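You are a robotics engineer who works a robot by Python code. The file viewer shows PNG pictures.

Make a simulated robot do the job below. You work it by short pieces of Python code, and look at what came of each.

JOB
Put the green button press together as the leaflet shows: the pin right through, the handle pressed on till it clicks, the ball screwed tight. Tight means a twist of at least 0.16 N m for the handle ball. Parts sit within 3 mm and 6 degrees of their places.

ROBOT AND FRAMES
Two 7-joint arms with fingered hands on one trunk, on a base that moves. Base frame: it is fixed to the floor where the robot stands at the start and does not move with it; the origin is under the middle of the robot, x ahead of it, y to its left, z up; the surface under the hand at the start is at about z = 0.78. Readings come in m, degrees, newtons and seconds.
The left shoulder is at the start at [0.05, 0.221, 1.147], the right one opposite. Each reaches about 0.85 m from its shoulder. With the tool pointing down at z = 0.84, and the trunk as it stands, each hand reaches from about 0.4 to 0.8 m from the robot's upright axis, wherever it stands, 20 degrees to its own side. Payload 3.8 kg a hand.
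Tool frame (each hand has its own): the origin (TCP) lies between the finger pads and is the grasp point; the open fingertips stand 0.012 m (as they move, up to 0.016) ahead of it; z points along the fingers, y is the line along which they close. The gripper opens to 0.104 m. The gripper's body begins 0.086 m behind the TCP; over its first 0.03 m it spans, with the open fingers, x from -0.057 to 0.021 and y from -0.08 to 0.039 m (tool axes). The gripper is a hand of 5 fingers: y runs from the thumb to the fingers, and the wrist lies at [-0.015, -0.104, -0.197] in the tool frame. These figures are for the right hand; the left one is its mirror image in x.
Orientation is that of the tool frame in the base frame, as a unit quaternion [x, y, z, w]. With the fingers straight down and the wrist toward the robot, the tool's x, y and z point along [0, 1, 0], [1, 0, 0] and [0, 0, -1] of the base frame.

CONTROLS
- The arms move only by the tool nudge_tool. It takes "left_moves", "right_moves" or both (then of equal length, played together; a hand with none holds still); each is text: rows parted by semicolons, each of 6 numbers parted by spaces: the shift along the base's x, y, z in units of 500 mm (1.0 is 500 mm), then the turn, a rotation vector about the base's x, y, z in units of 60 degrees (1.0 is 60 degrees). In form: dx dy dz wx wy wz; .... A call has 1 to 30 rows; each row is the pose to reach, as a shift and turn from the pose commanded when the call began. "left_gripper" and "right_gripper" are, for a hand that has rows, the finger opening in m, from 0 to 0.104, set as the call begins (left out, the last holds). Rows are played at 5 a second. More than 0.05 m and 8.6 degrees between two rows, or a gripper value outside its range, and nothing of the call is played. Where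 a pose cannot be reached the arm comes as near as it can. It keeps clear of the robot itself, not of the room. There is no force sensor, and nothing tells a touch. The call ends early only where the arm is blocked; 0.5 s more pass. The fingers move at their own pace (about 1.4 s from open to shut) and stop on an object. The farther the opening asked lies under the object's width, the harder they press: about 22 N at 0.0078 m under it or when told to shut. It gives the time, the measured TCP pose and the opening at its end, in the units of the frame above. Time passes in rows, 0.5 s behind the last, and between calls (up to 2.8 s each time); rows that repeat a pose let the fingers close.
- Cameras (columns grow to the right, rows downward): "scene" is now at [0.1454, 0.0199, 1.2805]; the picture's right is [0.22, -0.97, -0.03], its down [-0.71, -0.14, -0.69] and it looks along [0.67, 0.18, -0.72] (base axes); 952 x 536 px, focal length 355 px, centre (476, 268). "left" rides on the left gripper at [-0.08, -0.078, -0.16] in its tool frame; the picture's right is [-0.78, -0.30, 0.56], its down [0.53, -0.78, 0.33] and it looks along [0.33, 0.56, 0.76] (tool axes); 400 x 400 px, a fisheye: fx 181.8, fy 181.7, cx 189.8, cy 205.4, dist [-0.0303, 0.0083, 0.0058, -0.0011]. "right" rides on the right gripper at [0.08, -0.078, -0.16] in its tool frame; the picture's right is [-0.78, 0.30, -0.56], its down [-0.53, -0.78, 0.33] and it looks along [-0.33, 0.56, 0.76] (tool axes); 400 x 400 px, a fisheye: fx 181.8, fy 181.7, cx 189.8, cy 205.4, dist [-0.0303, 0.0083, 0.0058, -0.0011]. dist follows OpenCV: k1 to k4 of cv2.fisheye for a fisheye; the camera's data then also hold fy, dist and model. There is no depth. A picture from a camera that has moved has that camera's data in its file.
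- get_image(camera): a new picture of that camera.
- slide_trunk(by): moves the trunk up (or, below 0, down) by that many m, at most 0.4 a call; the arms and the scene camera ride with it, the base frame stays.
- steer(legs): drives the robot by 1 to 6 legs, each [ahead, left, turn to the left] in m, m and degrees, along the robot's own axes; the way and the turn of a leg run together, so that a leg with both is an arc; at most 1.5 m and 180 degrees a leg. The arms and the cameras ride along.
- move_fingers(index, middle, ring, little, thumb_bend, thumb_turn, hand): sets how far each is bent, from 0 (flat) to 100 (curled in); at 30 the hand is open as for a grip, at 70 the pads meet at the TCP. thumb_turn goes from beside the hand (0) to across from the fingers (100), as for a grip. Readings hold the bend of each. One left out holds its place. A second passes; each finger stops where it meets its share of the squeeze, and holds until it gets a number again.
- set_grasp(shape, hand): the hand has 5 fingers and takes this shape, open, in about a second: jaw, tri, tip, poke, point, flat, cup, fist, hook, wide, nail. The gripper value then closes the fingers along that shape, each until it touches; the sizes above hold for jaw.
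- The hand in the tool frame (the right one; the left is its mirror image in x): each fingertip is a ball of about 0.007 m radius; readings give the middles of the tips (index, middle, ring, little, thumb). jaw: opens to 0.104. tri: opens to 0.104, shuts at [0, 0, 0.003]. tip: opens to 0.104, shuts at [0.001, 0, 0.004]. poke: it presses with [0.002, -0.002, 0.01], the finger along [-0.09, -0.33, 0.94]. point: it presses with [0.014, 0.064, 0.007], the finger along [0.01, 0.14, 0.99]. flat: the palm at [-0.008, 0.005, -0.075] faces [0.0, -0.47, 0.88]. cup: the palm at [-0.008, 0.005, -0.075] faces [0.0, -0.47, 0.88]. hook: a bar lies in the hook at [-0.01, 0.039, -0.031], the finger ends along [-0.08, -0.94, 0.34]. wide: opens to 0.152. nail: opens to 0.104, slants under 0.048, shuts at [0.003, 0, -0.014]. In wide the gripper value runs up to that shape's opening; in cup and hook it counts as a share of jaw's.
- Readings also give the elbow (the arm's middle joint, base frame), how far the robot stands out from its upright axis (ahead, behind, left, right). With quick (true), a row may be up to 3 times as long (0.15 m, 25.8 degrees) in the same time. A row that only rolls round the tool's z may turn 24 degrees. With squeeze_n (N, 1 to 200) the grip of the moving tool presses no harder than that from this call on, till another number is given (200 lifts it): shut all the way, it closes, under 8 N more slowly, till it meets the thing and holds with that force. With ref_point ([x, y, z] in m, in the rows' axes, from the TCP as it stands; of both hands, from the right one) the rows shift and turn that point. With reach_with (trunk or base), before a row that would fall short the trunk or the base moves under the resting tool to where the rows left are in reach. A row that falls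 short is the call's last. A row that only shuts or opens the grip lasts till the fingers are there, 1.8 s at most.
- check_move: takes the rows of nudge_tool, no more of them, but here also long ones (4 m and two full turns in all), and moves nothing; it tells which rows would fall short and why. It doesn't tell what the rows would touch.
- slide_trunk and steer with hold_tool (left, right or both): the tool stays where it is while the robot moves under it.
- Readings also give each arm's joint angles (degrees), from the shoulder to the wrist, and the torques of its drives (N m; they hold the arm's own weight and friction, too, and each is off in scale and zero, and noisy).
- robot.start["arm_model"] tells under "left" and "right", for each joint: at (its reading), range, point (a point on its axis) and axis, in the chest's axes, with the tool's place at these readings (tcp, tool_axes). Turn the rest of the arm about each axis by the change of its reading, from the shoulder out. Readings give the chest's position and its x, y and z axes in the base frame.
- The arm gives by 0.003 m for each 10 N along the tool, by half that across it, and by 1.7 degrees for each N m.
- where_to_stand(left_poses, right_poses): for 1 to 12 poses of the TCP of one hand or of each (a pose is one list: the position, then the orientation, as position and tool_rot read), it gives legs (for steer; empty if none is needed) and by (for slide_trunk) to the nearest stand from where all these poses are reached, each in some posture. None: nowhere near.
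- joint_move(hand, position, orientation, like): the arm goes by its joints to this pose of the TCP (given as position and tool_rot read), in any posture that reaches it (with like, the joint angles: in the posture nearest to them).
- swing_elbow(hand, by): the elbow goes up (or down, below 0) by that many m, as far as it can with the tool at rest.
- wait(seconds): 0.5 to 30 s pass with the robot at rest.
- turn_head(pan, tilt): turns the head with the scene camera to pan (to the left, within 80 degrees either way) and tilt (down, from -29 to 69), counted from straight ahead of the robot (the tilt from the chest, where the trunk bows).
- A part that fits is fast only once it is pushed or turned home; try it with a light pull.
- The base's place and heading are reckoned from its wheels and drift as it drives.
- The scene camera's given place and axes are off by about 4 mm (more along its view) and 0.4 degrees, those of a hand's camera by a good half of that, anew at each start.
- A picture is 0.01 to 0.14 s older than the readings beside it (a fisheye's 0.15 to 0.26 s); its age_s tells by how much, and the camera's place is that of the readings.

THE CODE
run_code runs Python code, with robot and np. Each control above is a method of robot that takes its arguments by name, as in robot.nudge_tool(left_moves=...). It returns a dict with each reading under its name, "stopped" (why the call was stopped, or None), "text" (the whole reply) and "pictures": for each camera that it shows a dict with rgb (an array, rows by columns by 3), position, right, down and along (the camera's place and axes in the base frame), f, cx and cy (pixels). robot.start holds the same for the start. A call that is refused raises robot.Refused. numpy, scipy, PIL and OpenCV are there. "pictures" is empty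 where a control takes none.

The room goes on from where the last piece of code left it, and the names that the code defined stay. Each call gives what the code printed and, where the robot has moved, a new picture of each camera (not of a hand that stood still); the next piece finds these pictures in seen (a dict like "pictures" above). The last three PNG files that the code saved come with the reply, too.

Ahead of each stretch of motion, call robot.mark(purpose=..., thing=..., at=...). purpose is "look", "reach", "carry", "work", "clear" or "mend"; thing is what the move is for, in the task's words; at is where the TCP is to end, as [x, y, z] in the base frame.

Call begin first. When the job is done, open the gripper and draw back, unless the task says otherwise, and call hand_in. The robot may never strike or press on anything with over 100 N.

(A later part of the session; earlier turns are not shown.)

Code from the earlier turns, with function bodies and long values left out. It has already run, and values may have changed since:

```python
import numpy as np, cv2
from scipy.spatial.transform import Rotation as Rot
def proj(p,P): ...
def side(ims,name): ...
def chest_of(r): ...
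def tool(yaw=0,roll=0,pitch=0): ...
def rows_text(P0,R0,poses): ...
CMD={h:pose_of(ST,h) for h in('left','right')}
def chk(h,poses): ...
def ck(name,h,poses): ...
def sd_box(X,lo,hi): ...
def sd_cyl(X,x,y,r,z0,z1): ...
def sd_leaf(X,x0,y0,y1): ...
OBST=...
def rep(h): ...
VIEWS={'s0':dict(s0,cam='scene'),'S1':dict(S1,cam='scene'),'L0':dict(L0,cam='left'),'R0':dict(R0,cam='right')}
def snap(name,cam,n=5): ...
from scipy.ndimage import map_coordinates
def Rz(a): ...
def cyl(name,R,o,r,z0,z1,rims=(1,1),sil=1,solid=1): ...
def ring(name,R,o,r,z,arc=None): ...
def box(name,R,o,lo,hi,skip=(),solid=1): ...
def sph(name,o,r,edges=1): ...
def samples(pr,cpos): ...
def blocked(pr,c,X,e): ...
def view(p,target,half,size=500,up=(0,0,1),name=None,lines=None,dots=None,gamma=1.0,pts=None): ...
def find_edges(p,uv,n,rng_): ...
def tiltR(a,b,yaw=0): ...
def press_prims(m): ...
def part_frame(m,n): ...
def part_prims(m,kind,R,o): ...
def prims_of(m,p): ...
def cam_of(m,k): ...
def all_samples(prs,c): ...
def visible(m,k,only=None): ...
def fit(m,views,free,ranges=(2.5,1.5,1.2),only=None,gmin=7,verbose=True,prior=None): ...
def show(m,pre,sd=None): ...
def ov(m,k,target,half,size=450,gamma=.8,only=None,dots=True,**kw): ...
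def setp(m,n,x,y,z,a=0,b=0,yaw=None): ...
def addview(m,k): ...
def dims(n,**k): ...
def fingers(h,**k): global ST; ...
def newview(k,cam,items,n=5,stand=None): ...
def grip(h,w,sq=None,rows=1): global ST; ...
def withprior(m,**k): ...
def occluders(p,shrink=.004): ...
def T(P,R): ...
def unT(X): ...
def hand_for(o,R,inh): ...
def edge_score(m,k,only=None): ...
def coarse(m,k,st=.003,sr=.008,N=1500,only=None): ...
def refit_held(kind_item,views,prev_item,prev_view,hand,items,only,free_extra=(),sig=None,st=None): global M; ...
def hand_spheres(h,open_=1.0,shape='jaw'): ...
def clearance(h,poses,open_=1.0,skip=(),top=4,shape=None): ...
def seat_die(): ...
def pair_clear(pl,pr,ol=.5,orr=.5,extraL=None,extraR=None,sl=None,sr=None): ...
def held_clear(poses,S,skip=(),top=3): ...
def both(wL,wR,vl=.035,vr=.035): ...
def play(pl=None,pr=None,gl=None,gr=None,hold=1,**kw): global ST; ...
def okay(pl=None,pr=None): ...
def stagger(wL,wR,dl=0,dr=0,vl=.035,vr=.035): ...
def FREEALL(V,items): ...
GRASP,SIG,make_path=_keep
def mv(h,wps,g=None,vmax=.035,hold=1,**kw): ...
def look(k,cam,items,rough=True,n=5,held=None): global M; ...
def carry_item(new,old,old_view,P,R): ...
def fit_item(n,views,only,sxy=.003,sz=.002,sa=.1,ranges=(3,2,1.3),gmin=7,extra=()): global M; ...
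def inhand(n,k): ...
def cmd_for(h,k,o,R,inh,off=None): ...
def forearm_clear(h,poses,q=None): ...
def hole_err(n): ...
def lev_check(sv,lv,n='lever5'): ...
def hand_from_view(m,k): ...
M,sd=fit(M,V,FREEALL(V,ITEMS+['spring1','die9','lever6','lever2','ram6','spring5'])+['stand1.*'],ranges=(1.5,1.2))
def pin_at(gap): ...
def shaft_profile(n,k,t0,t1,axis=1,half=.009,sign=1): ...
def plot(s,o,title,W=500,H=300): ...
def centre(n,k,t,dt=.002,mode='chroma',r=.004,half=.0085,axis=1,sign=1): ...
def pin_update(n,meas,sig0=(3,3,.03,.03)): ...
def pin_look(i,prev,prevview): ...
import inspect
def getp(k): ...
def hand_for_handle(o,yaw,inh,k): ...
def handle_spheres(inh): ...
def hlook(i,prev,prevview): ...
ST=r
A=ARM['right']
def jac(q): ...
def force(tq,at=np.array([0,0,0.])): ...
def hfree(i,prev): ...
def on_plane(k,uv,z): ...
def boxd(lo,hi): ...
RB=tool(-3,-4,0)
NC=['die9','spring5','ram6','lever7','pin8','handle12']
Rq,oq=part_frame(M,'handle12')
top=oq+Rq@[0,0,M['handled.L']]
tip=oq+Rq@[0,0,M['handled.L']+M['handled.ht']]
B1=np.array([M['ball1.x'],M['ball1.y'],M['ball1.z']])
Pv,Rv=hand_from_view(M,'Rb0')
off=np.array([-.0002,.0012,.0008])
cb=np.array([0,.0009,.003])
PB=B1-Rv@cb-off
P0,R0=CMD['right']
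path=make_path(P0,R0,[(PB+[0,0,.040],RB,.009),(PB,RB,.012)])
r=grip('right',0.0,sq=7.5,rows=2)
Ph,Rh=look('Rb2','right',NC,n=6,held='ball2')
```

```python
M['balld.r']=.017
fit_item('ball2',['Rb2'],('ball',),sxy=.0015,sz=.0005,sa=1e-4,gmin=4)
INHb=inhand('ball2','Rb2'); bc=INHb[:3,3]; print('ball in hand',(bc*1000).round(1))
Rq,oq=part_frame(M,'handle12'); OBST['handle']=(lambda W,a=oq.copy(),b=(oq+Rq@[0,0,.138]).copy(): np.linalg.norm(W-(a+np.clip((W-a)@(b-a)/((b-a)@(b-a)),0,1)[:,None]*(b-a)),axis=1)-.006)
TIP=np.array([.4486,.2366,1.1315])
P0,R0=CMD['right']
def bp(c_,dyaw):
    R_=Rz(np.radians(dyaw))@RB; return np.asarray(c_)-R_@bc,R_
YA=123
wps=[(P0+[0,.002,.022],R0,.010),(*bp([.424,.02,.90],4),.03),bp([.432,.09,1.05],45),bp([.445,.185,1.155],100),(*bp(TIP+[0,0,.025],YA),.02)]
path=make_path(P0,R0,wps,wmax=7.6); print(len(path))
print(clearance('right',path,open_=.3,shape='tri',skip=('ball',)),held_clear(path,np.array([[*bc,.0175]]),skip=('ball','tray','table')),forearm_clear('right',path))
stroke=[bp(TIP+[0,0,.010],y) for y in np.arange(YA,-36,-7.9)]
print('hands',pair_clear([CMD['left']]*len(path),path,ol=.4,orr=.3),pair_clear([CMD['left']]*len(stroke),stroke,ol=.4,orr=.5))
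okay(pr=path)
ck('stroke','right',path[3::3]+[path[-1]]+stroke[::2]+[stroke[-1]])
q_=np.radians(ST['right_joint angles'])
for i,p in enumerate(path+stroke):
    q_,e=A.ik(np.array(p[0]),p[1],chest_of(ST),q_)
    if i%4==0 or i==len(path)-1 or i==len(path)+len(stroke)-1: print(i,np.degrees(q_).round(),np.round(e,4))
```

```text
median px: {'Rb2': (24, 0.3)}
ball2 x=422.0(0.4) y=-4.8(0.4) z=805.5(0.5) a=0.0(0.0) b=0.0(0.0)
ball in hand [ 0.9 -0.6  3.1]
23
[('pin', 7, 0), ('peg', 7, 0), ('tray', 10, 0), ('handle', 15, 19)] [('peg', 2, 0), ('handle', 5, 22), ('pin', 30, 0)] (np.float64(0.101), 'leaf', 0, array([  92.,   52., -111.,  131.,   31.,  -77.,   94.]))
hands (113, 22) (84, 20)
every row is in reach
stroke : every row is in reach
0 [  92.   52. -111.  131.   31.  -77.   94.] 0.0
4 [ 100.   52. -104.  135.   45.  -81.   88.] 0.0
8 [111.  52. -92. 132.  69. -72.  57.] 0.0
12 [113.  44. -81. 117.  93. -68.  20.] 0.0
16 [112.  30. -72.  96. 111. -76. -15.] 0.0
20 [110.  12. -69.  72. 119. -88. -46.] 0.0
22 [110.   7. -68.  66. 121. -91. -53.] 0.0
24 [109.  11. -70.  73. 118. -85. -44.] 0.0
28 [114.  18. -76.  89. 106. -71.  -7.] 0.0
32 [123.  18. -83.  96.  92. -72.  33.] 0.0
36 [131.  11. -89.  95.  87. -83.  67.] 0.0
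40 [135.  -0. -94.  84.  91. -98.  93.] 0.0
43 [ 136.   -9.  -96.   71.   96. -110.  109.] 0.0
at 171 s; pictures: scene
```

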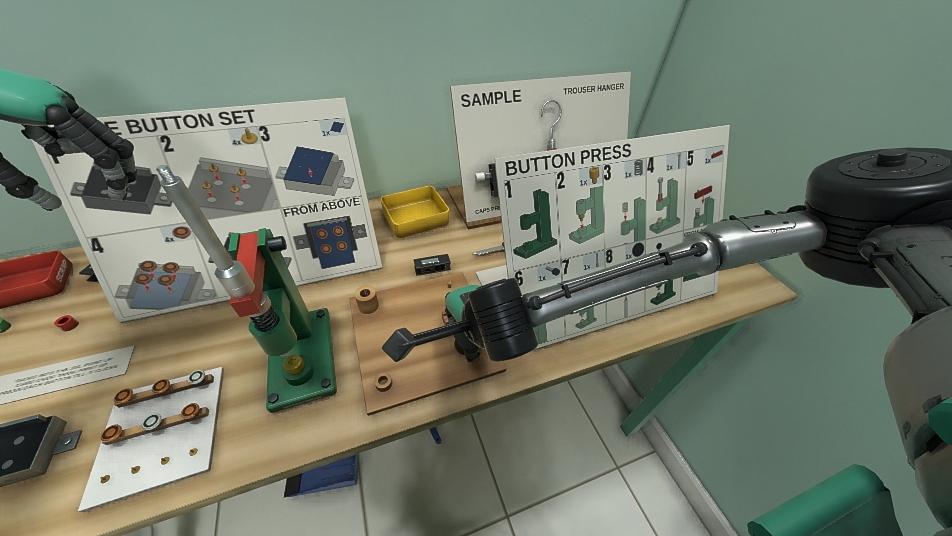

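```python
robot.mark(purpose='carry',thing='ball',at=list(map(float,bp(TIP+[0,0,.012],YA)[0])))
r=play(pr=path,hold=2)
print(r['right_fingertips'],r['right_joint torques'])
def blook(i,prev,prevview,items=None):
    n='ball%d'%i; ks=['Rb%d'%i,'Sb%d'%i,'Lb%d'%i]; it=items or NC
    Ph,Rh=look(ks[0],'right',it,held=n,n=6); look(ks[1],'scene',it,rough=False,held=n,n=8); look(ks[2],'left',it,held=n,n=8)
    setp(M,n,*(Ph+Rh@bc),0,0); show(M,[n])
    for k in ks: VIEWS[k]['items'].append(n)
    return n,ks
n,ks=blook(3,'ball2','Rb2')
side([ov(M,k,TIP+[0,0,.01],.04,size=480,gamma=.6) for k in ks],'a.png')
side([ov(M,k,TIP+[0,0,.01],.04,size=480,gamma=.6,dots=False) for k in ks],'b.png')
```

```text
right t 175.7 pos [0.4501 0.2387 1.1607] err mm [1.2 1.2 1.1] rot err [ 0.14  0.36 -0.08] w 0.0297 q [112.2, 6.9, -70.4, 65.1, 123.1, -90.2, -53.0] chest z 1.1455
[[0.0077, 0.019, 0.0024], [-0.009, 0.0188, 0.0034], [-0.0248, -0.0055, -0.0646], [-0.0371, -0.0049, -0.0708], [-0.0003, -0.0238, 0.0032]] [16.56, 3.02, 8.81, 0.71, 0.31, 0.68, 0.03]
coarse Rb3 4.269 -> 4.373 [ 0.5  0.5 -0.3  1.7 -0.1 -0.1]
median px: {'Rb3': (648, 0.29)}
Rb3 hand [0.4492 0.2377 1.1596] minus cmd [0.4 0.2 0. ] [-0.05  0.33 -0.43]
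median px: {'Sb3': (845, 0.22)}
coarse Lb3 3.867 -> 4.023 [ 0.2  2.4  0.9 -0.9 -0.2 -0.4]
median px: {'Lb3': (663, 0.31)}
Lb3 hand [0.5795 0.3724 1.0514] minus cmd [ 0.3 -0.8  1.4] [-0.08  0.04  0.06]
ball3 x=448.9 y=236.8 z=1156.5 a=0.0 b=0.0
at 176 s; pictures: scene, right, a.png, b.png
```

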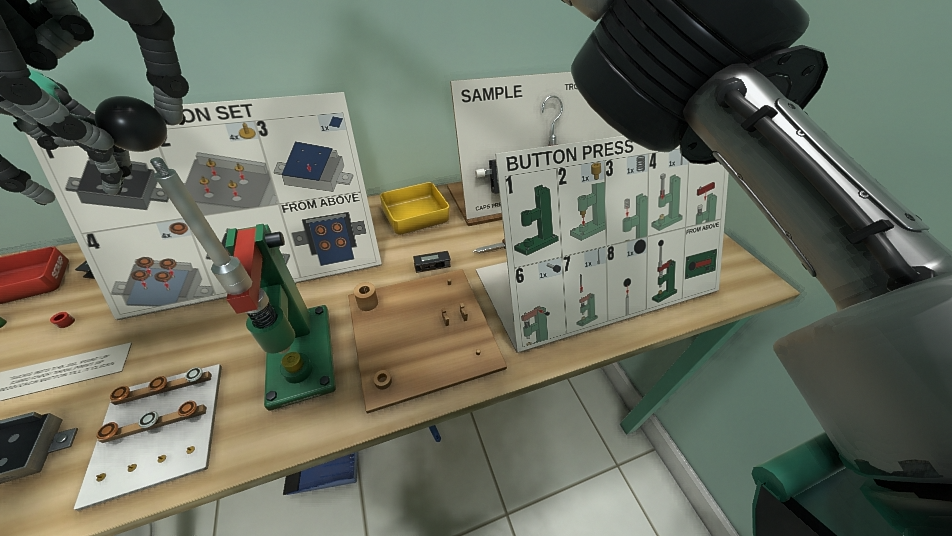

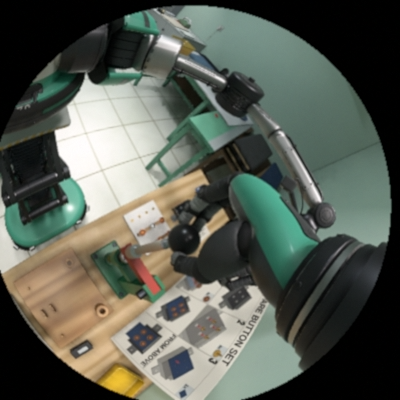

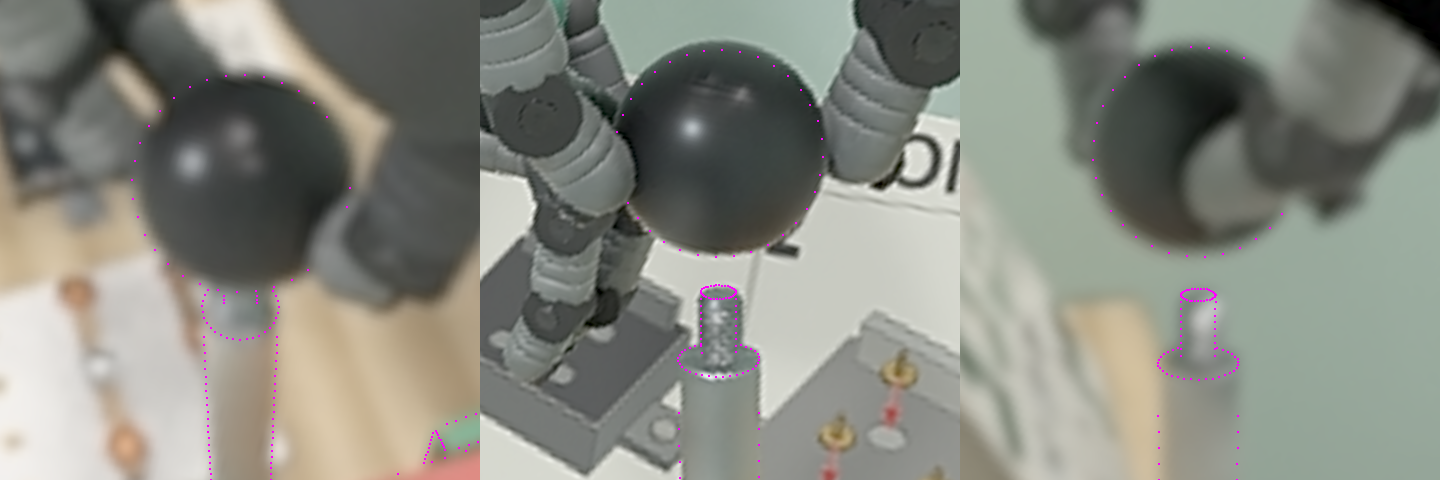

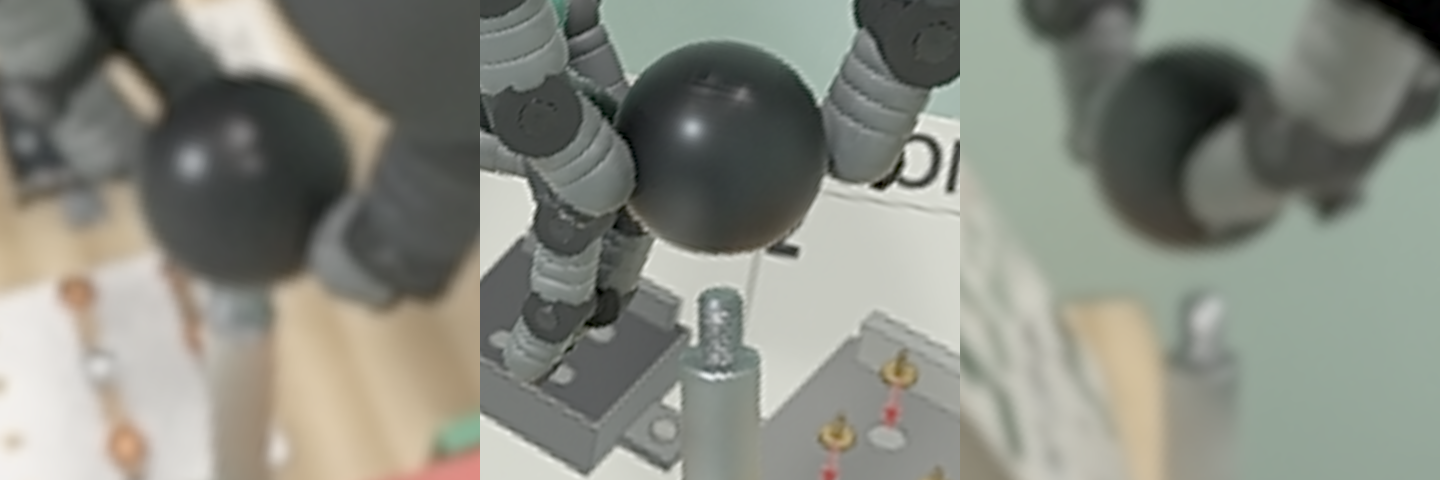

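```python
SIG['balld.r']=.001
fit_item('ball3',ks,('ball',),sxy=.002,sz=.002,sa=1e-4,gmin=4,extra=('balld.r',))
setp(M,'handle13',*[M['handle12.'+c] for c in'xyzab']); M['handled.rt']=.0037
for k in ks: VIEWS[k]['items']=[i if i!='handle12' else 'handle13' for i in VIEWS[k]['items']]
fit_item('handle13',ks,('socket','rod','thread'),sxy=.002,sz=.0005,sa=.02,gmin=2.5)
Rq,oq=part_frame(M,'handle13'); top=oq+Rq@[0,0,M['handled.L']]; tip=oq+Rq@[0,0,M['handled.L']+M['handled.ht']]; print(top,tip)
bb=np.array([M['ball3.'+c] for c in'xyz']); print('ball-tip',((bb-tip)*1000).round(2)); print('in hand',(inhand('ball3',ks[0])[:3,3]*1000).round(1))
side([ov(M,k,TIP+[0,0,.008],.028,size=480,gamma=.8) for k in ks],'a.png')
# direct check of the rod's middle just under the shoulder, by its edges
def prof(k,c_,half=.024,dz=.002):
    q_=cam_of(M,k); l=np.cross([0,0,1],c_-q_['position']); l/=np.linalg.norm(l); s=np.linspace(-half,half,97); out=0
    for z in np.linspace(-dz,dz,7):
        uv=proj(q_,c_+[0,0,z]+s[:,None]*l)-.5
        out=out+np.stack([map_coordinates(q_['rgb'][...,j].astype(float),[uv[:,1],uv[:,0]],order=3) for j in range(3)],1)/7
    return s*1000,out,l
for k in ks[1:]:
    s,o,l=prof(k,top-[0,0,.006],half=.012); print(k,l.round(2)); print(np.c_[s,o,o[:,1]-o[:,0]][::3].round(1).T.tolist()[4]); print(o.mean(1)[::3].round().tolist())
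```

```text
median px: {'Rb3': (23, 0.26), 'Sb3': (30, 0.16), 'Lb3': (27, 0.22)}
ball3 x=449.5(0.2) y=236.9(0.2) z=1157.3(0.1) a=0.0(0.0) b=0.0(0.0)
balld r=17.7(0.1)
median px: {'Rb3': (114, 0.2), 'Sb3': (174, 0.17), 'Lb3': (166, 0.25)}
handle13 x=448.7(0.2) y=236.1(0.1) z=989.9(0.1) a=-0.2(0.1) b=0.0(0.1)
[0.4487 0.2366 1.1195] [0.4487 0.2367 1.132 ]
ball-tip [ 0.76  0.26 25.33]
in hand [ 0.3 -0.8  2.3]
Sb3 [-0.4   0.92  0.  ]
[2.1, 2.4, 2.5, 2.6, 2.3, 2.5, 2.9, 4.1, 5.9, 7.0, 7.7, 8.2, 8.5, 8.9, 9.1, 9.3, 9.2, 9.1, 8.9, 8.9, 8.6, 8.3, 7.6, 7.2, 6.6, 5.0, 3.7, 2.9, 3.0, 3.3, 3.7, 4.1, 4.2]
[164.0, 180.0, 188.0, 187.0, 186.0, 186.0, 202.0, 120.0, 85.0, 92.0, 90.0, 89.0, 88.0, 87.0, 87.0, 92.0, 92.0, 95.0, 102.0, 97.0, 94.0, 93.0, 90.0, 87.0, 76.0, 118.0, 159.0, 130.0, 113.0, 91.0, 72.0, 72.0, 73.0]
Lb3 [ 0.98 -0.18  0.  ]
[19.4, 19.2, 19.0, 18.5, 17.7, 16.5, 14.6, 12.3, 10.0, 8.1, 6.5, 5.2, 4.2, 3.2, 2.4, 1.8, 1.4, 1.0, 0.5, -0.1, -0.8, -2.0, -4.0, -7.1, -11.0, -15.1, -19.1, -22.1, -24.0, -25.0, -25.1, -25.1, -24.7]
[113.0, 113.0, 113.0, 113.0, 113.0, 110.0, 105.0, 97.0, 90.0, 86.0, 85.0, 86.0, 87.0, 88.0, 89.0, 90.0, 92.0, 93.0, 95.0, 97.0, 99.0, 101.0, 103.0, 107.0, 116.0, 129.0, 140.0, 148.0, 152.0, 152.0, 152.0, 151.0, 150.0]
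at 176 s; pictures: a.png
```

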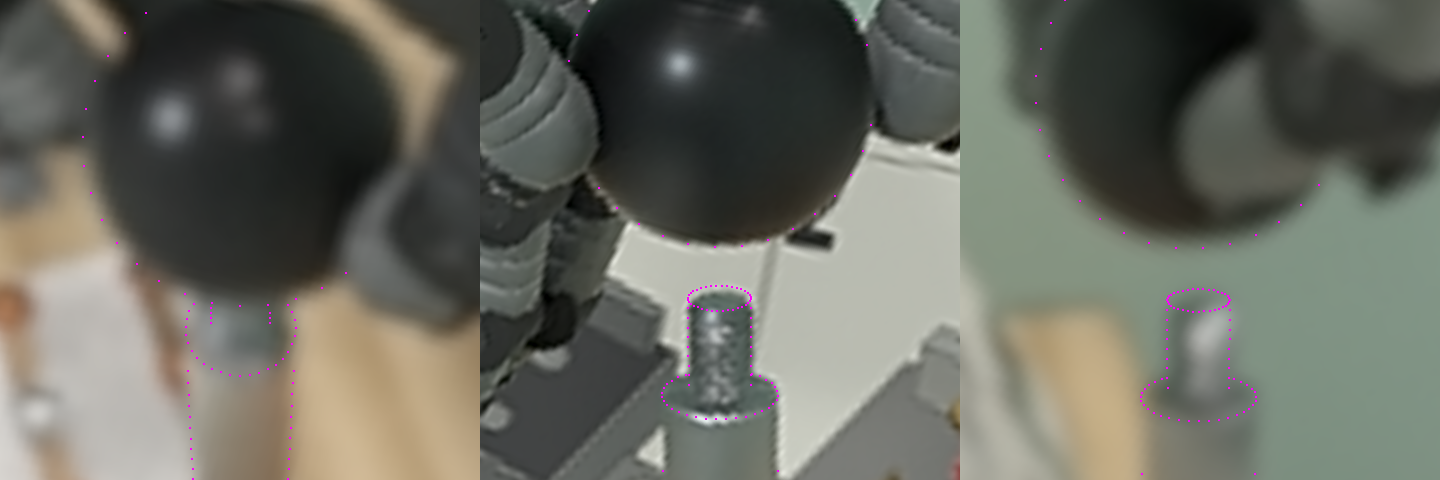

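```python
NC=['die9','spring5','ram6','lever7','pin8','handle13']
bc=inhand('ball3','Rb3')[:3,3]
P0,R0=CMD['right']; c=np.array([-.00075,-.00025,0])
path=[(P0+c*f+[0,0,-s],R0) for f,s in((.7,.002),(1,.005),(1,.0075),(1,.0095),(1,.011),(1,.0122),(1,.0132))]
r=play(pr=path,hold=2)
print(r['right_fingertips'],r['right_joint torques'])
n,ks=blook(4,'ball3','Rb3')
fit_item(n,ks,('ball',),sxy=.002,sz=.003,sa=1e-4,gmin=4)
print('in hand',(inhand(n,ks[0])[:3,3]*1000).round(1))
side([ov(M,k,TIP+[0,0,.005],.035,size=480,gamma=.7) for k in ks],'a.png')
```

```text
right t 178.0 pos [0.4493 0.2371 1.1464] err mm [ 1.2 -0.1 -0. ] rot err [ 0.14  0.36 -0.19] w 0.0281 q [110.6, 7.8, -70.7, 67.4, 122.2, -88.9, -52.7] chest z 1.1455
[[0.0077, 0.019, 0.0024], [-0.009, 0.0188, 0.0034], [-0.0248, -0.0055, -0.0646], [-0.0371, -0.0049, -0.0708], [-0.0003, -0.0238, 0.0032]] [16.57, 0.59, 8.49, 0.22, 0.39, 0.72, 0.01]
coarse Rb4 4.266 -> 4.287 [-0.7 -1.2 -0.9 -0.8  0.9  0.4]
median px: {'Rb4': (637, 0.29)}
Rb4 hand [0.4487 0.2373 1.1457] minus cmd [ 0.6  0.1 -0.7] [-0.02  0.3  -0.5 ]
median px: {'Sb4': (797, 0.19)}
coarse Lb4 3.947 -> 4.089 [-0.2  1.4  2.5 -0.9  0.4 -0.1]
median px: {'Lb4': (621, 0.29)}
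Lb4 hand [0.5795 0.3722 1.0512] minus cmd [ 0.3 -1.   1.2] [-0.08  0.04  0.05]
ball4 x=449.0 y=236.5 z=1143.3 a=0.0 b=0.0
median px: {'Rb4': (25, 0.23), 'Sb4': (29, 0.26), 'Lb4': (25, 0.27)}
ball4 x=449.1(0.2) y=236.5(0.2) z=1143.0(0.1) a=0.0(0.0) b=0.0(0.0)
in hand [ 0.2 -0.9  2.7]
at 178 s; pictures: scene, right, a.png
```

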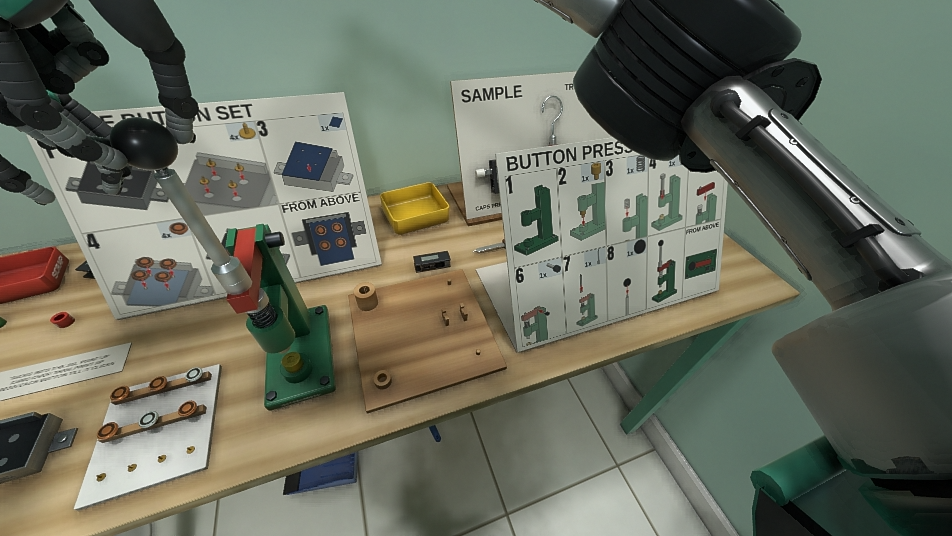

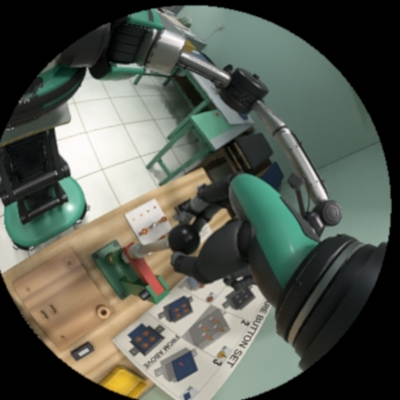

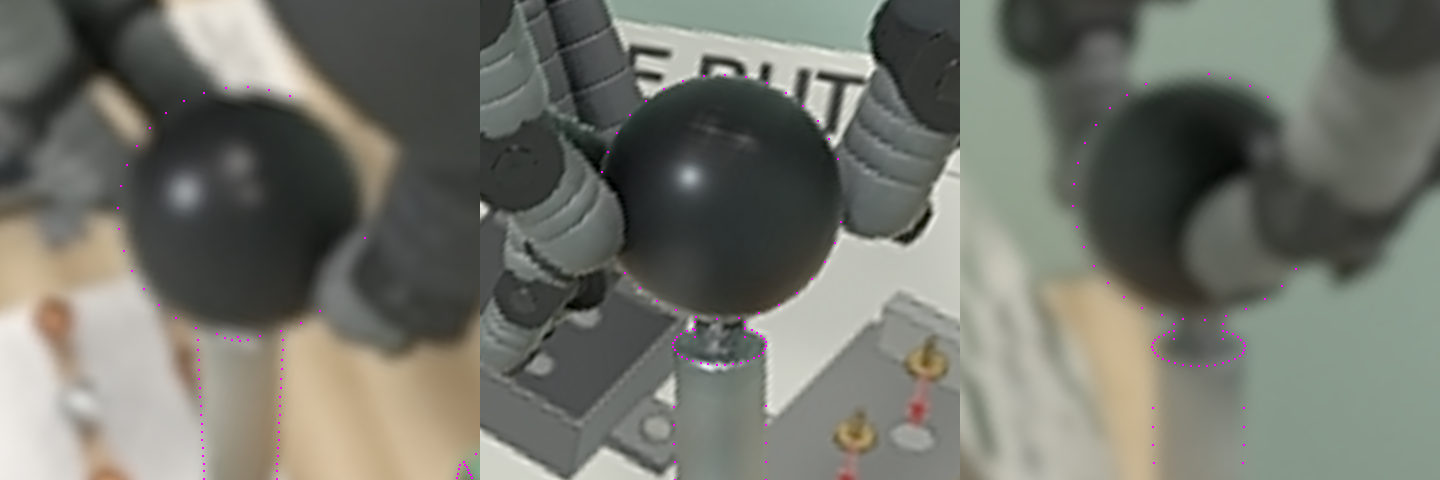

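```python
P0,R0=CMD['right']; c=np.array([-.0003,0,0])
path=[(P0+c+[0,0,-s],R0) for s in(.0012,.0024,.0035,.0045)]
r=play(pr=path,hold=2)
print(r['right_fingertips'],r['right_joint torques'])
n,ks=blook(5,'ball4','Rb4')
fit_item(n,ks,('ball',),sxy=.002,sz=.003,sa=1e-4,gmin=4)
print('in hand',(inhand(n,ks[0])[:3,3]*1000).round(1))
side([ov(M,k,TIP+[0,0,.005],.035,size=480,gamma=.7) for k in ks],'a.png')
```

```text
right t 179.2 pos [0.4486 0.238  1.1442] err mm [0.8 0.8 2.3] rot err [-0.16  0.16 -0.21] w 0.028 q [110.3, 8.0, -70.8, 67.9, 121.9, -88.7, -52.7] chest z 1.1455
[[0.0083, 0.0212, 0.0038], [-0.009, 0.0188, 0.0034], [-0.0248, -0.0055, -0.0646], [-0.0371, -0.0049, -0.0708], [0.0009, -0.0233, 0.0031]] [15.78, 0.59, 7.56, 0.77, 0.26, 0.64, -0.06]
coarse Rb5 3.874 -> 4.177 [ 1.  -0.8 -1.7  0.4  1.8  0.1]
median px: {'Rb5': (624, 0.29)}
Rb5 hand [0.4484 0.2378 1.1431] minus cmd [0.6 0.6 1.2] [-0.16  0.24 -0.53]
median px: {'Sb5': (800, 0.19)}
coarse Lb5 3.992 -> 4.176 [-0.8  1.4  0.9 -1.1 -0.1  0.2]
median px: {'Lb5': (627, 0.28)}
Lb5 hand [0.5793 0.3722 1.0515] minus cmd [ 0.1 -1.   1.5] [-0.08  0.04  0.06]
ball5 x=448.7 y=237.0 z=1140.8 a=0.0 b=0.0
median px: {'Rb5': (24, 0.29), 'Sb5': (30, 0.37), 'Lb5': (23, 0.35)}
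ball5 x=448.8(0.2) y=236.6(0.2) z=1140.1(0.2) a=0.0(0.0) b=0.0(0.0)
in hand [ 0.5 -1.2  3.1]
at 179 s; pictures: scene, right, a.png
```

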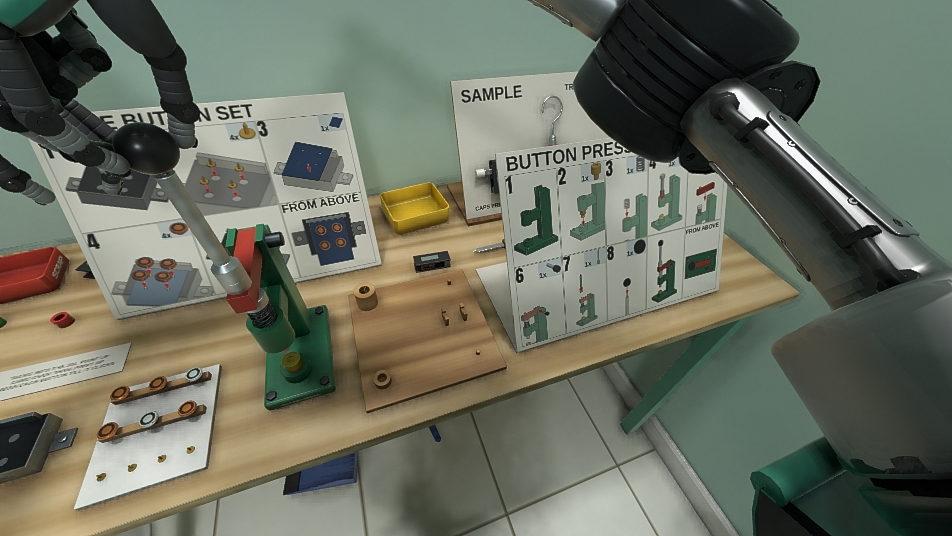

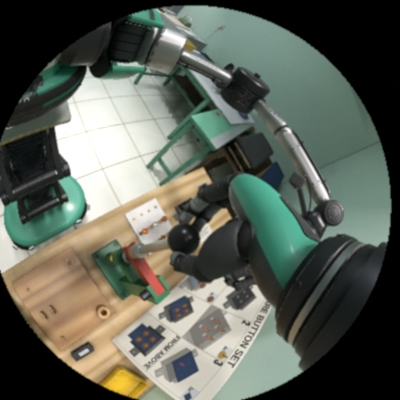

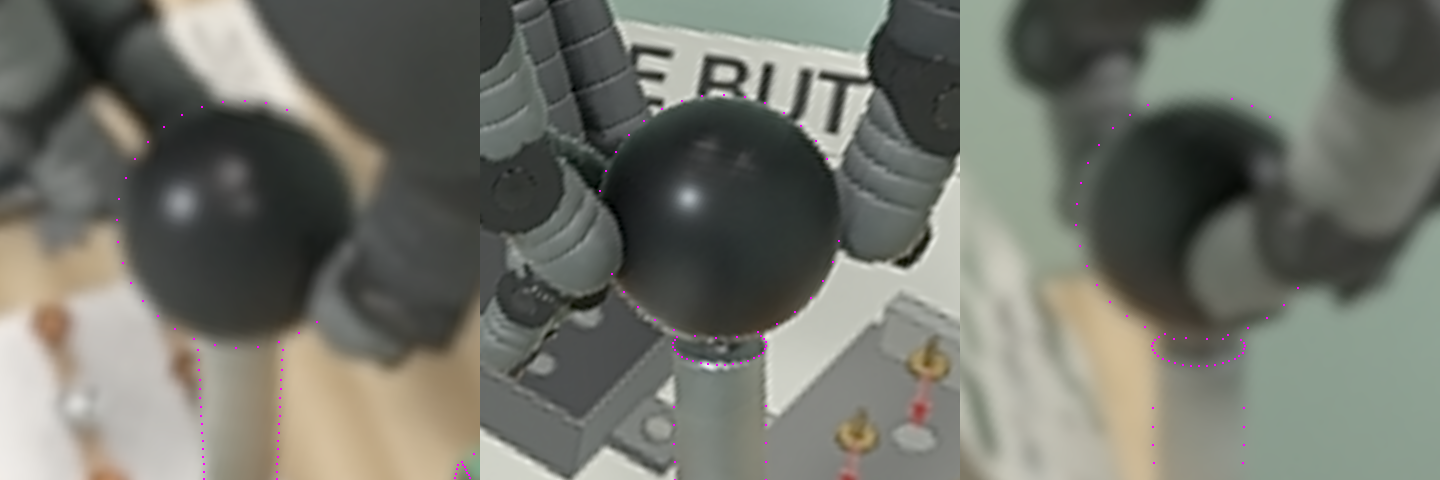

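```python
bc=np.array([.00035,-.00095,.0027])
P0,R0=CMD['right']; C0=P0+R0@bc; print(C0)
def stroke_path(Ca,Cb,ya,yb_,Rbase,bc_,step=8.2,ease=True):
    N=int(np.ceil(abs(yb_-ya)/step+(1.3 if ease else 0))); v=np.ones(N)
    if ease: v[0]=.55; v[-1]=.4; v[-2]=.8
    f=np.cumsum(v)/v.sum(); out=[]
    for x in f:
        R_=Rz(np.radians(ya+(yb_-ya)*x))@Rbase; out.append((Ca+(Cb-Ca)*x-R_@bc_,R_))
    return out
YB=-28
Cend=np.array([.4486,.2367,C0[2]-.0024])
path=stroke_path(C0,Cend,YA,YB,RB,bc); print(len(path))
robot.mark(purpose='work',thing='ball',at=list(map(float,path[-1][0])))
r=play(pr=path,hold=1)
print(r['right_fingertips'],r['right_joint torques'])
n,ks=blook(6,'ball5','Rb5')
fit_item(n,ks,('ball',),sxy=.002,sz=.003,sa=1e-4,gmin=4)
print('in hand',(inhand(n,ks[0])[:3,3]*1000).round(1))
side([ov(M,k,TIP+[0,0,.005],.035,size=480,gamma=.7) for k in ks],'a.png')
```

```text
[0.4481 0.2363 1.1392]
20
right t 183.5 pos [0.4498 0.2368 1.1421] err mm [0.5 0.7 2.6] rot err [ 0.05 -0.28  0.14] w 0.0283 q [138.7, -6.7, -97.6, 75.0, 97.0, -104.6, 104.0] chest z 1.1443
[[0.0094, 0.0199, 0.0043], [-0.009, 0.0188, 0.0034], [-0.0248, -0.0055, -0.0646], [-0.0371, -0.0049, -0.0708], [0.0006, -0.0253, 0.0029]] [11.35, 7.47, 5.18, -3.38, -0.55, 0.0, 0.18]
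coarse Rb6 3.853 -> 3.971 [-3.   3.3  3.7  0.2 -0.1 -0.9]
median px: {'Rb6': (590, 0.44)}
Rb6 hand [0.4495 0.2378 1.1424] minus cmd [0.2 1.7 2.9] [ 0.11 -0.17  0.08]
median px: {'Sb6': (784, 0.21)}
coarse Lb6 3.996 -> 4.227 [-0.6 -0.2  0.7 -1.8 -0.5 -0.1]
median px: {'Lb6': (635, 0.28)}
Lb6 hand [0.5789 0.3724 1.0521] minus cmd [-0.3 -0.8  2.1] [-0.09  0.02  0.09]
ball6 x=448.8 y=238.4 z=1139.7 a=0.0 b=0.0
median px: {'Rb6': (24, 0.52), 'Sb6': (31, 0.48), 'Lb6': (30, 0.13)}
ball6 x=448.7(0.2) y=237.3(0.2) z=1139.5(0.1) a=0.0(0.0) b=0.0(0.0)
in hand [-0.6 -0.4  3. ]
at 184 s; pictures: scene, right, a.png
```

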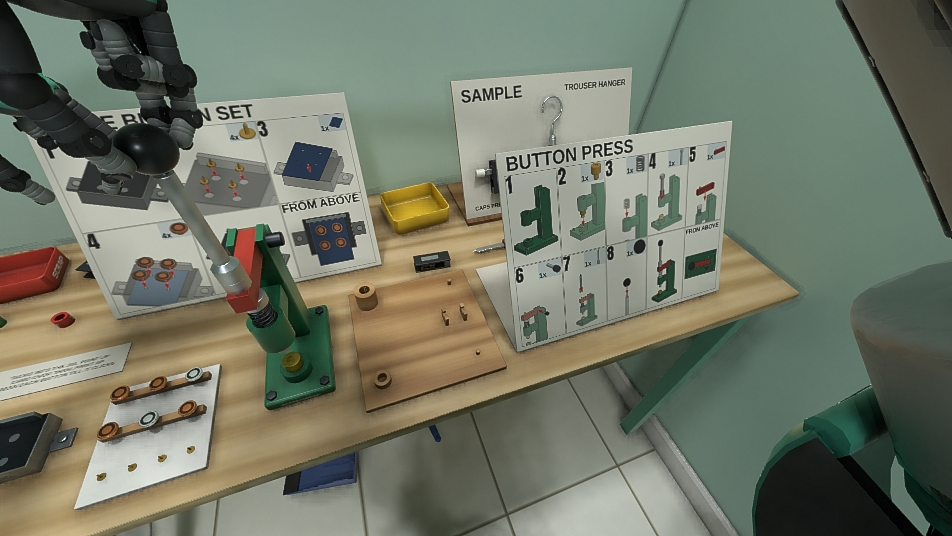

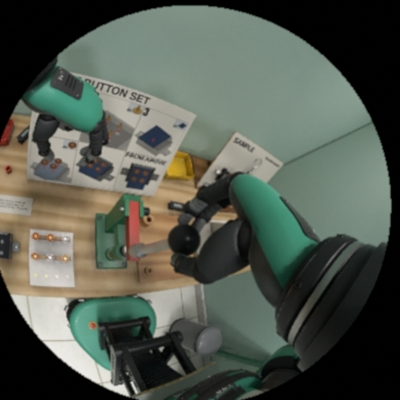

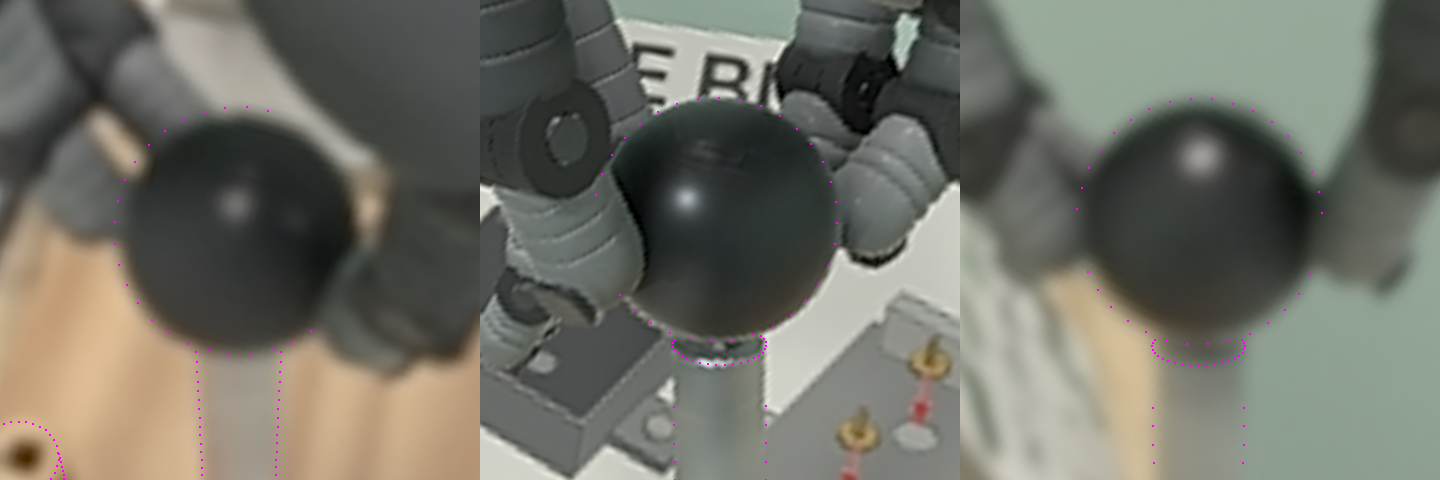

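```python
c=chest_of(ST); Cb=np.array([.4487,.2367,1.139]); bc0=np.array([0,-.0003,.003])
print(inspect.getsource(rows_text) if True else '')
for pitch in(15,22,28,34):
    q0=np.radians(ST['right_joint angles']); res={}
    for sgn in(1,-1):
        q_=q0.copy()
        for yaw in np.arange(-30,200*sgn-30+sgn*20,10*sgn):
            R_=tool(yaw,0,pitch); q_,e=A.ik(Cb-R_@bc0,R_,c,q_); mg=np.degrees(np.minimum(q_-A.lim[:,0],A.lim[:,1]-q_))
            res[int(yaw)]=(int(mg.min()),int(mg.argmin())+1) if np.max(e)<.002 else 'X'
    print(pitch,[(y,res[y]) for y in sorted(res) if y%20==0 and y>=-140])
```

```text
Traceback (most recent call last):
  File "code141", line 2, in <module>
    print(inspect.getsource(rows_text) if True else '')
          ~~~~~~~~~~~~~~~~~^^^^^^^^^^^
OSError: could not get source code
at 184 s; pictures: none, as the robot has not moved
```

```python
c=chest_of(ST); Cb=np.array([.4487,.2367,1.139]); bc0=np.array([0,-.0003,.003])
for pitch in(15,22,28,34):
    q0=np.radians(ST['right_joint angles']); res={}
    for sgn in(1,-1):
        q_=q0.copy()
        for yaw in (np.arange(-30,241,10) if sgn>0 else np.arange(-30,-161,-10)):
            R_=tool(yaw,0,pitch); q_,e=A.ik(Cb-R_@bc0,R_,c,q_); mg=np.degrees(np.minimum(q_-A.lim[:,0],A.lim[:,1]-q_))
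            res[int(yaw)]=(int(mg.min()),int(mg.argmin())+1) if np.max(e)<.002 else 'X'
    print(pitch,[(y,res[y]) for y in sorted(res) if y%20==0])
print(rows_text(np.zeros(3),np.eye(3),[(np.zeros(3),Rz(np.radians(a))) for a in(170,190)]))
```

```text
15 [(-160, 'X'), (-140, 'X'), (-120, (0, 6)), (-100, (0, 6)), (-80, (0, 6)), (-60, (4, 6)), (-40, (10, 6)), (-20, (16, 6)), (0, (21, 6)), (20, (26, 6)), (40, (28, 6)), (60, (29, 6)), (80, (26, 6)), (100, (21, 6)), (120, (14, 6)), (140, (7, 6)), (160, (0, 6)), (180, (0, 6)), (200, (0, 6)), (220, (0, 2)), (240, 'X')]
22 [(-160, 'X'), (-140, 'X'), (-120, (0, 7)), (-100, (2, 6)), (-80, (4, 6)), (-60, (7, 6)), (-40, (10, 6)), (-20, (14, 6)), (0, (18, 6)), (20, (20, 6)), (40, (22, 6)), (60, (22, 6)), (80, (20, 6)), (100, (16, 6)), (120, (12, 6)), (140, (6, 6)), (160, (1, 6)), (180, (0, 6)), (200, (0, 6)), (220, (0, 6)), (240, 'X')]
28 [(-160, 'X'), (-140, 'X'), (-120, (0, 7)), (-100, (3, 7)), (-80, (8, 6)), (-60, (9, 6)), (-40, (11, 6)), (-20, (13, 6)), (0, (14, 6)), (20, (16, 6)), (40, (16, 6)), (60, (16, 6)), (80, (14, 6)), (100, (12, 6)), (120, (9, 6)), (140, (6, 6)), (160, (3, 6)), (180, (0, 6)), (200, (0, 6)), (220, (0, 6)), (240, (0, 6))]
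34 [(-160, 'X'), (-140, 'X'), (-120, (0, 7)), (-100, (2, 7)), (-80, (12, 6)), (-60, (12, 6)), (-40, (11, 6)), (-20, (11, 6)), (0, (11, 6)), (20, (11, 6)), (40, (10, 6)), (60, (10, 6)), (80, (9, 6)), (100, (9, 6)), (120, (7, 6)), (140, (6, 6)), (160, (5, 6)), (180, (3, 6)), (200, (1, 6)), (220, (0, 6)), (240, (0, 6))]
0.000000 0.000000 0.000000 0.000000 0.000000 2.833333; 0.000000 0.000000 0.000000 -0.000000 -0.000000 -2.833333
at 184 s; pictures: none, as the robot has not moved
```

```python
def ring(y0,y1,pitch,st=20,C=Cb):
    ys=np.linspace(y0,y1,int(abs(y1-y0)//st)+2); return [(C-tool(y,0,pitch)@bc0,tool(y,0,pitch)) for y in ys]
import io,contextlib
for pitch in(20,26):
    up=[(Cb-tool(y,0,p)@bc0,tool(y,0,p)) for y,p in((-10,pitch*.3),(15,pitch*.65),(40,pitch))]
    for hi,lo in((150,-70),(170,-90)):
        ps=up+ring(60,hi,pitch,28)+ring(hi-20,lo,pitch,22)
        t=chk('right',ps)['text'].split('\n')[0]; print(pitch,hi,lo,len(ps),t[:420])
    ps=ring(175,-95,pitch,10)
    print('hands',pair_clear([CMD['left']]*len(ps),ps,ol=.4,orr=.5),clearance('right',ps,open_=.48,shape='tri',skip=('ball',)))
```

```text
20 150 -70 19 right hand would fall short: row 8, 9 (row 8: joint 2, 6 at its end (1 is at the shoulder); short by 0.001 m and 118.0 degrees; another posture of the arm reaches the last pose; with reach_with the robot looks for a place from which the rows are in reach)
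20 170 -90 20 right hand would fall short: row 8, 9, 10 (row 8: joint 2, 6 at its end (1 is at the shoulder); short by 0.002 m and 88.0 degrees; another posture of the arm reaches the last pose; with reach_with the robot looks for a place from which the rows are in reach)
hands (83, 13) [('handle', 17, 15), ('lever', 121, 25), ('column', 132, 20), ('spring', 155, 22)]
26 150 -70 19 right hand would fall short: row 8, 9 (row 8: joint 2, 6, 7 at its end (1 is at the shoulder); short by 0.001 m and 94.0 degrees; another posture of the arm reaches the last pose; with reach_with the robot looks for a place from which the rows are in reach)
26 170 -90 20 right hand would fall short: row 8, 9, 10 (row 8: joint 2, 7 at its end (1 is at the shoulder); short by 0.002 m and 70.0 degrees; another posture of the arm reaches the last pose; with reach_with the robot looks for a place from which the rows are in reach)
hands (79, 13) [('handle', 16, 15), ('lever', 118, 25), ('column', 129, 20), ('spring', 152, 22)]
at 184 s; pictures: scene
```

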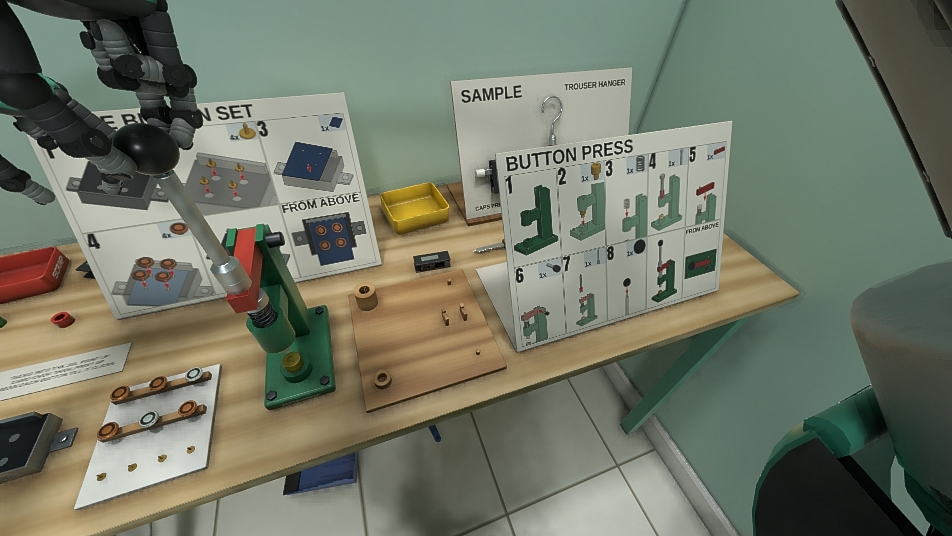

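```python
def rows_text(P0,R0,path):
    out=[]; prev=np.zeros(3)
    for P,R in path:
        rv=Rot.from_matrix(R@R0.T).as_rotvec(); m=np.linalg.norm(rv)
        if m>1e-6:
            alt=rv*(1-2*np.pi/m)
            if np.linalg.norm(alt-prev)<np.linalg.norm(rv-prev): rv=alt
        prev=rv; out.append(' '.join('%.6f'%x for x in np.r_[(np.asarray(P)-P0)/.5,np.degrees(rv)/60]))
    return '; '.join(out)
def ckr(ps): return robot.check_move(right_moves=rows_text(*CMD['right'],ps))['text'].split('\n')[0]
for pitch in(20,26):
    up=[(Cb-tool(y,0,p)@bc0,tool(y,0,p)) for y,p in((-10,pitch*.3),(15,pitch*.65),(40,pitch))]
    for hi,lo in((150,-70),(175,-95)):
        ps=up+ring(60,hi,pitch,20)+ring(hi-20,lo,pitch,18)
        print(pitch,hi,lo,len(ps),ckr(ps)[:420])
```

```text
20 150 -70 22 every row is in reach
20 175 -95 25 every row is in reach
26 150 -70 22 every row is in reach
26 175 -95 25 every row is in reach
at 184 s; pictures: scene
```

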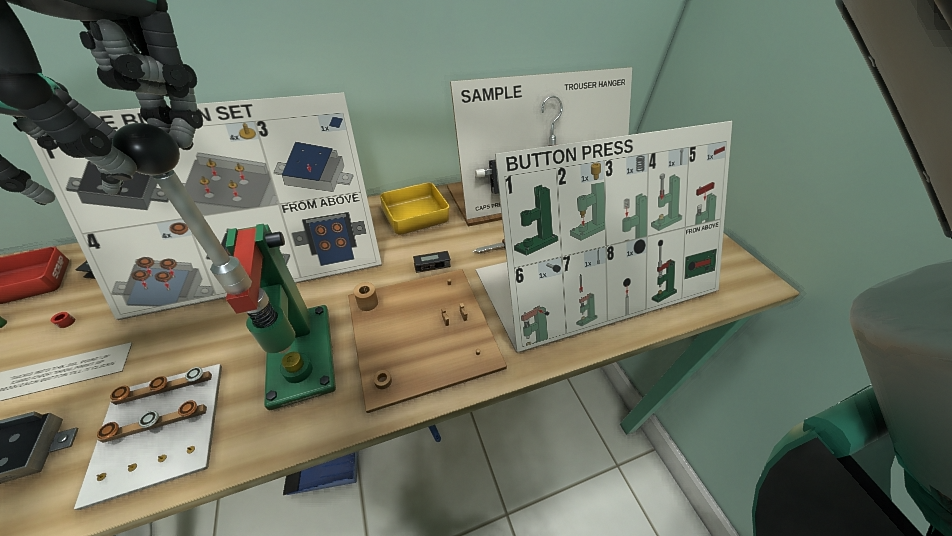

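```python
def cam_gap(q_,P,R):
    Jp=A.fk(q_,c)[2]; a,b=Jp[3],Jp[5]; cam=P+R@[.08,-.078,-.16]; t=np.clip((cam-a)@(b-a)/((b-a)@(b-a)),0,1); return np.linalg.norm(cam-a-t*(b-a))
for pitch in(0,20):
    q_=np.radians(ST['right_joint angles']); out=[]
    for yaw in np.arange(-30,171,10):
        R_=tool(yaw,0,pitch); P=Cb-R_@bc0; q_,e=A.ik(P,R_,c,q_)
        if yaw>=100: out.append((int(yaw),int(cam_gap(q_,P,R_)*1000),np.degrees(q_[[1,3,5,6]]).round().astype(int).tolist()))
    print(pitch,out)
q_=np.radians(ST['right_joint angles'])
for yaw in np.arange(-30,-101,-10):
    R_=tool(yaw,0,20); P=Cb-R_@bc0; q_,e=A.ik(P,R_,c,q_); print(yaw,np.degrees(q_).round(),A.fk(q_,c)[2][3].round(2))
```

```text
0 [(100, 92, [12, 76, -82, -31]), (110, 79, [9, 70, -87, -42]), (120, 63, [5, 63, -93, -52]), (130, 43, [0, 56, -100, -62]), (140, 22, [-5, 47, -107, -73]), (150, 2, [-10, 37, -115, -84]), (160, 30, [-16, 27, -115, -106]), (170, 44, [-15, 32, -115, -114])]
20 [(100, 85, [-1, 63, -97, -30]), (110, 73, [-2, 60, -99, -40]), (120, 59, [-4, 58, -102, -50]), (130, 43, [-5, 56, -105, -60]), (140, 26, [-7, 54, -108, -70]), (150, 9, [-8, 52, -111, -79]), (160, 8, [-10, 50, -114, -89]), (170, 26, [-10, 49, -115, -100])]
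-30 [ 132.   -0.  -92.   71.  105. -102.  100.] [ 0.3  -0.06  1.3 ]
-40 [ 132.   -1.  -93.   69.  107. -104.  109.] [ 0.29 -0.06  1.3 ]
-50 [ 133.   -3.  -94.   68.  109. -106.  118.] [ 0.29 -0.05  1.3 ]
-60 [ 133.   -4.  -95.   66.  111. -108.  128.] [ 0.29 -0.04  1.3 ]
-70 [ 134.   -5.  -96.   64.  114. -110.  137.] [ 0.29 -0.04  1.3 ]
-80 [ 134.   -7.  -97.   61.  116. -112.  146.] [ 0.29 -0.03  1.3 ]
-90 [ 134.   -8.  -97.   59.  119. -113.  155.] [ 0.29 -0.02  1.3 ]
-100 [ 134.   -9.  -98.   57.  122. -115.  165.] [ 0.29 -0.02  1.3 ]
at 184 s; pictures: none, as the robot has not moved
```

```python
bc0=np.array([0,0,.003]); YH,YL,PIT=118,-82,20
def arc(Ca,Cb_,a,b,step=8.25,lead=0):
    """a,b=(yaw,roll,pitch); the ball's centre goes from Ca to Cb_"""
    a=np.array(a,float); b=np.array(b,float); N=int(np.ceil(abs(b[0]-a[0])/step+1.25))
    while True:
        v=np.ones(N); v[0]=.55; v[-1]=.4; v[-2]=.8; f=np.cumsum(v)/v.sum(); out=[]
        for x in f:
            R_=tool(*(a+(b-a)*x)); out.append((Ca+(Cb_-Ca)*min(1,x*(lead or 1))-R_@bc0,R_))
        RR=Rot.from_matrix([tool(*a)]+[o[1] for o in out])
        if np.degrees((RR[1:]*RR[:-1].inv()).magnitude()).max()<8.45: return out
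        N+=1
P0,R0=CMD['right']; print(np.degrees(Rot.from_matrix(R0@tool(-31,-4,0).T).magnitude()))
BALL=np.array([.4488,.2367,1.1395]); OFFH=np.array([.0006,.0002,-.0003])
path=[(P0+[0,0,.0012],R0)]+arc(P0+R0@bc0+[0,0,.0022],BALL-OFFH,(-31,-4,0),(YH,0,PIT))
print(len(path)); t=ckr(path); print(t[:200])
if t.startswith('every'):
    robot.mark(purpose='work',thing='ball (wind back for the next stroke)',at=list(map(float,path[-1][0])))
    r=play(pr=path,gr=.048,hold=1)
    print(r['right_fingertips'],r['right_joint torques'])
    def bfree(i,z0):
        n='ball%d'%i; ks=['Rb%d'%i,'Sb%d'%i,'Lb%d'%i]
        Ph,Rh=look(ks[0],'right',NC,n=6); look(ks[1],'scene',NC,rough=False,n=8); look(ks[2],'left',NC,n=8)
        setp(M,n,BALL[0],BALL[1],z0,0,0)
        for k in ks: VIEWS[k]['items'].append(n)
        fit_item(n,ks,('ball',),sxy=.002,sz=.003,sa=1e-4,gmin=4)
        print('in hand',(inhand(n,ks[0])[:3,3]*1000).round(1)); return n,ks
    n,ks=bfree(7,1.1395)
    side([ov(M,k,TIP+[0,0,.005],.04,size=480,gamma=.7) for k in ks],'a.png')
```

```text
2.6859215101137906e-15
21
every row is in reach
right t 188.4 pos [0.4491 0.2387 1.1429] err mm [1.4 1.3 0.3] rot err [ 0.26  0.16 -0.16] w 0.0479 q [118.3, -2.5, -77.3, 58.8, 115.5, -98.9, -48.8] chest z 1.1489
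[[0.0096, 0.0307, 0.0044], [-0.0096, 0.0313, 0.0041], [-0.025, -0.0075, -0.0562], [-0.0358, -0.0094, -0.062], [0.0006, -0.0323, 0.004]] [16.3, 4.76, 7.92, -0.33, 0.15, 0.33, 0.07]
Traceback (most recent call last):
  File "code146", line 27, in <module>
    n,ks=bfree(7,1.1395)
         ~~~~~^^^^^^^^^^
  File "code146", line 22, in bfree
    Ph,Rh=look(ks[0],'right',NC,n=6); look(ks[1],'scene',NC,rough=False,n=8); look(ks[2],'left',NC,n=8)
          ~~~~^^^^^^^^^^^^^^^^^^^^^^
  File "code59", line 12, in look
    if rough: M=coarse(M,k,st=.001,sr=.002,N=200)
                ~~~~~~^^^^^^^^^^^^^^^^^^^^^^^^^^^
  File "code143", line 2, in ring
    ys=np.linspace(y0,y1,int(abs(y1-y0)//st)+2); return [(C-tool(y,0,pitch)@bc0,tool(y,0,pitch)) for y in ys]
                                 ~~^~~
numpy._core._exceptions._UFuncNoLoopError: ufunc 'subtract' did not contain a loop with signature matching types (dtype('float64'), dtype('<U8')) -> None
at 188 s; pictures: scene, right
```

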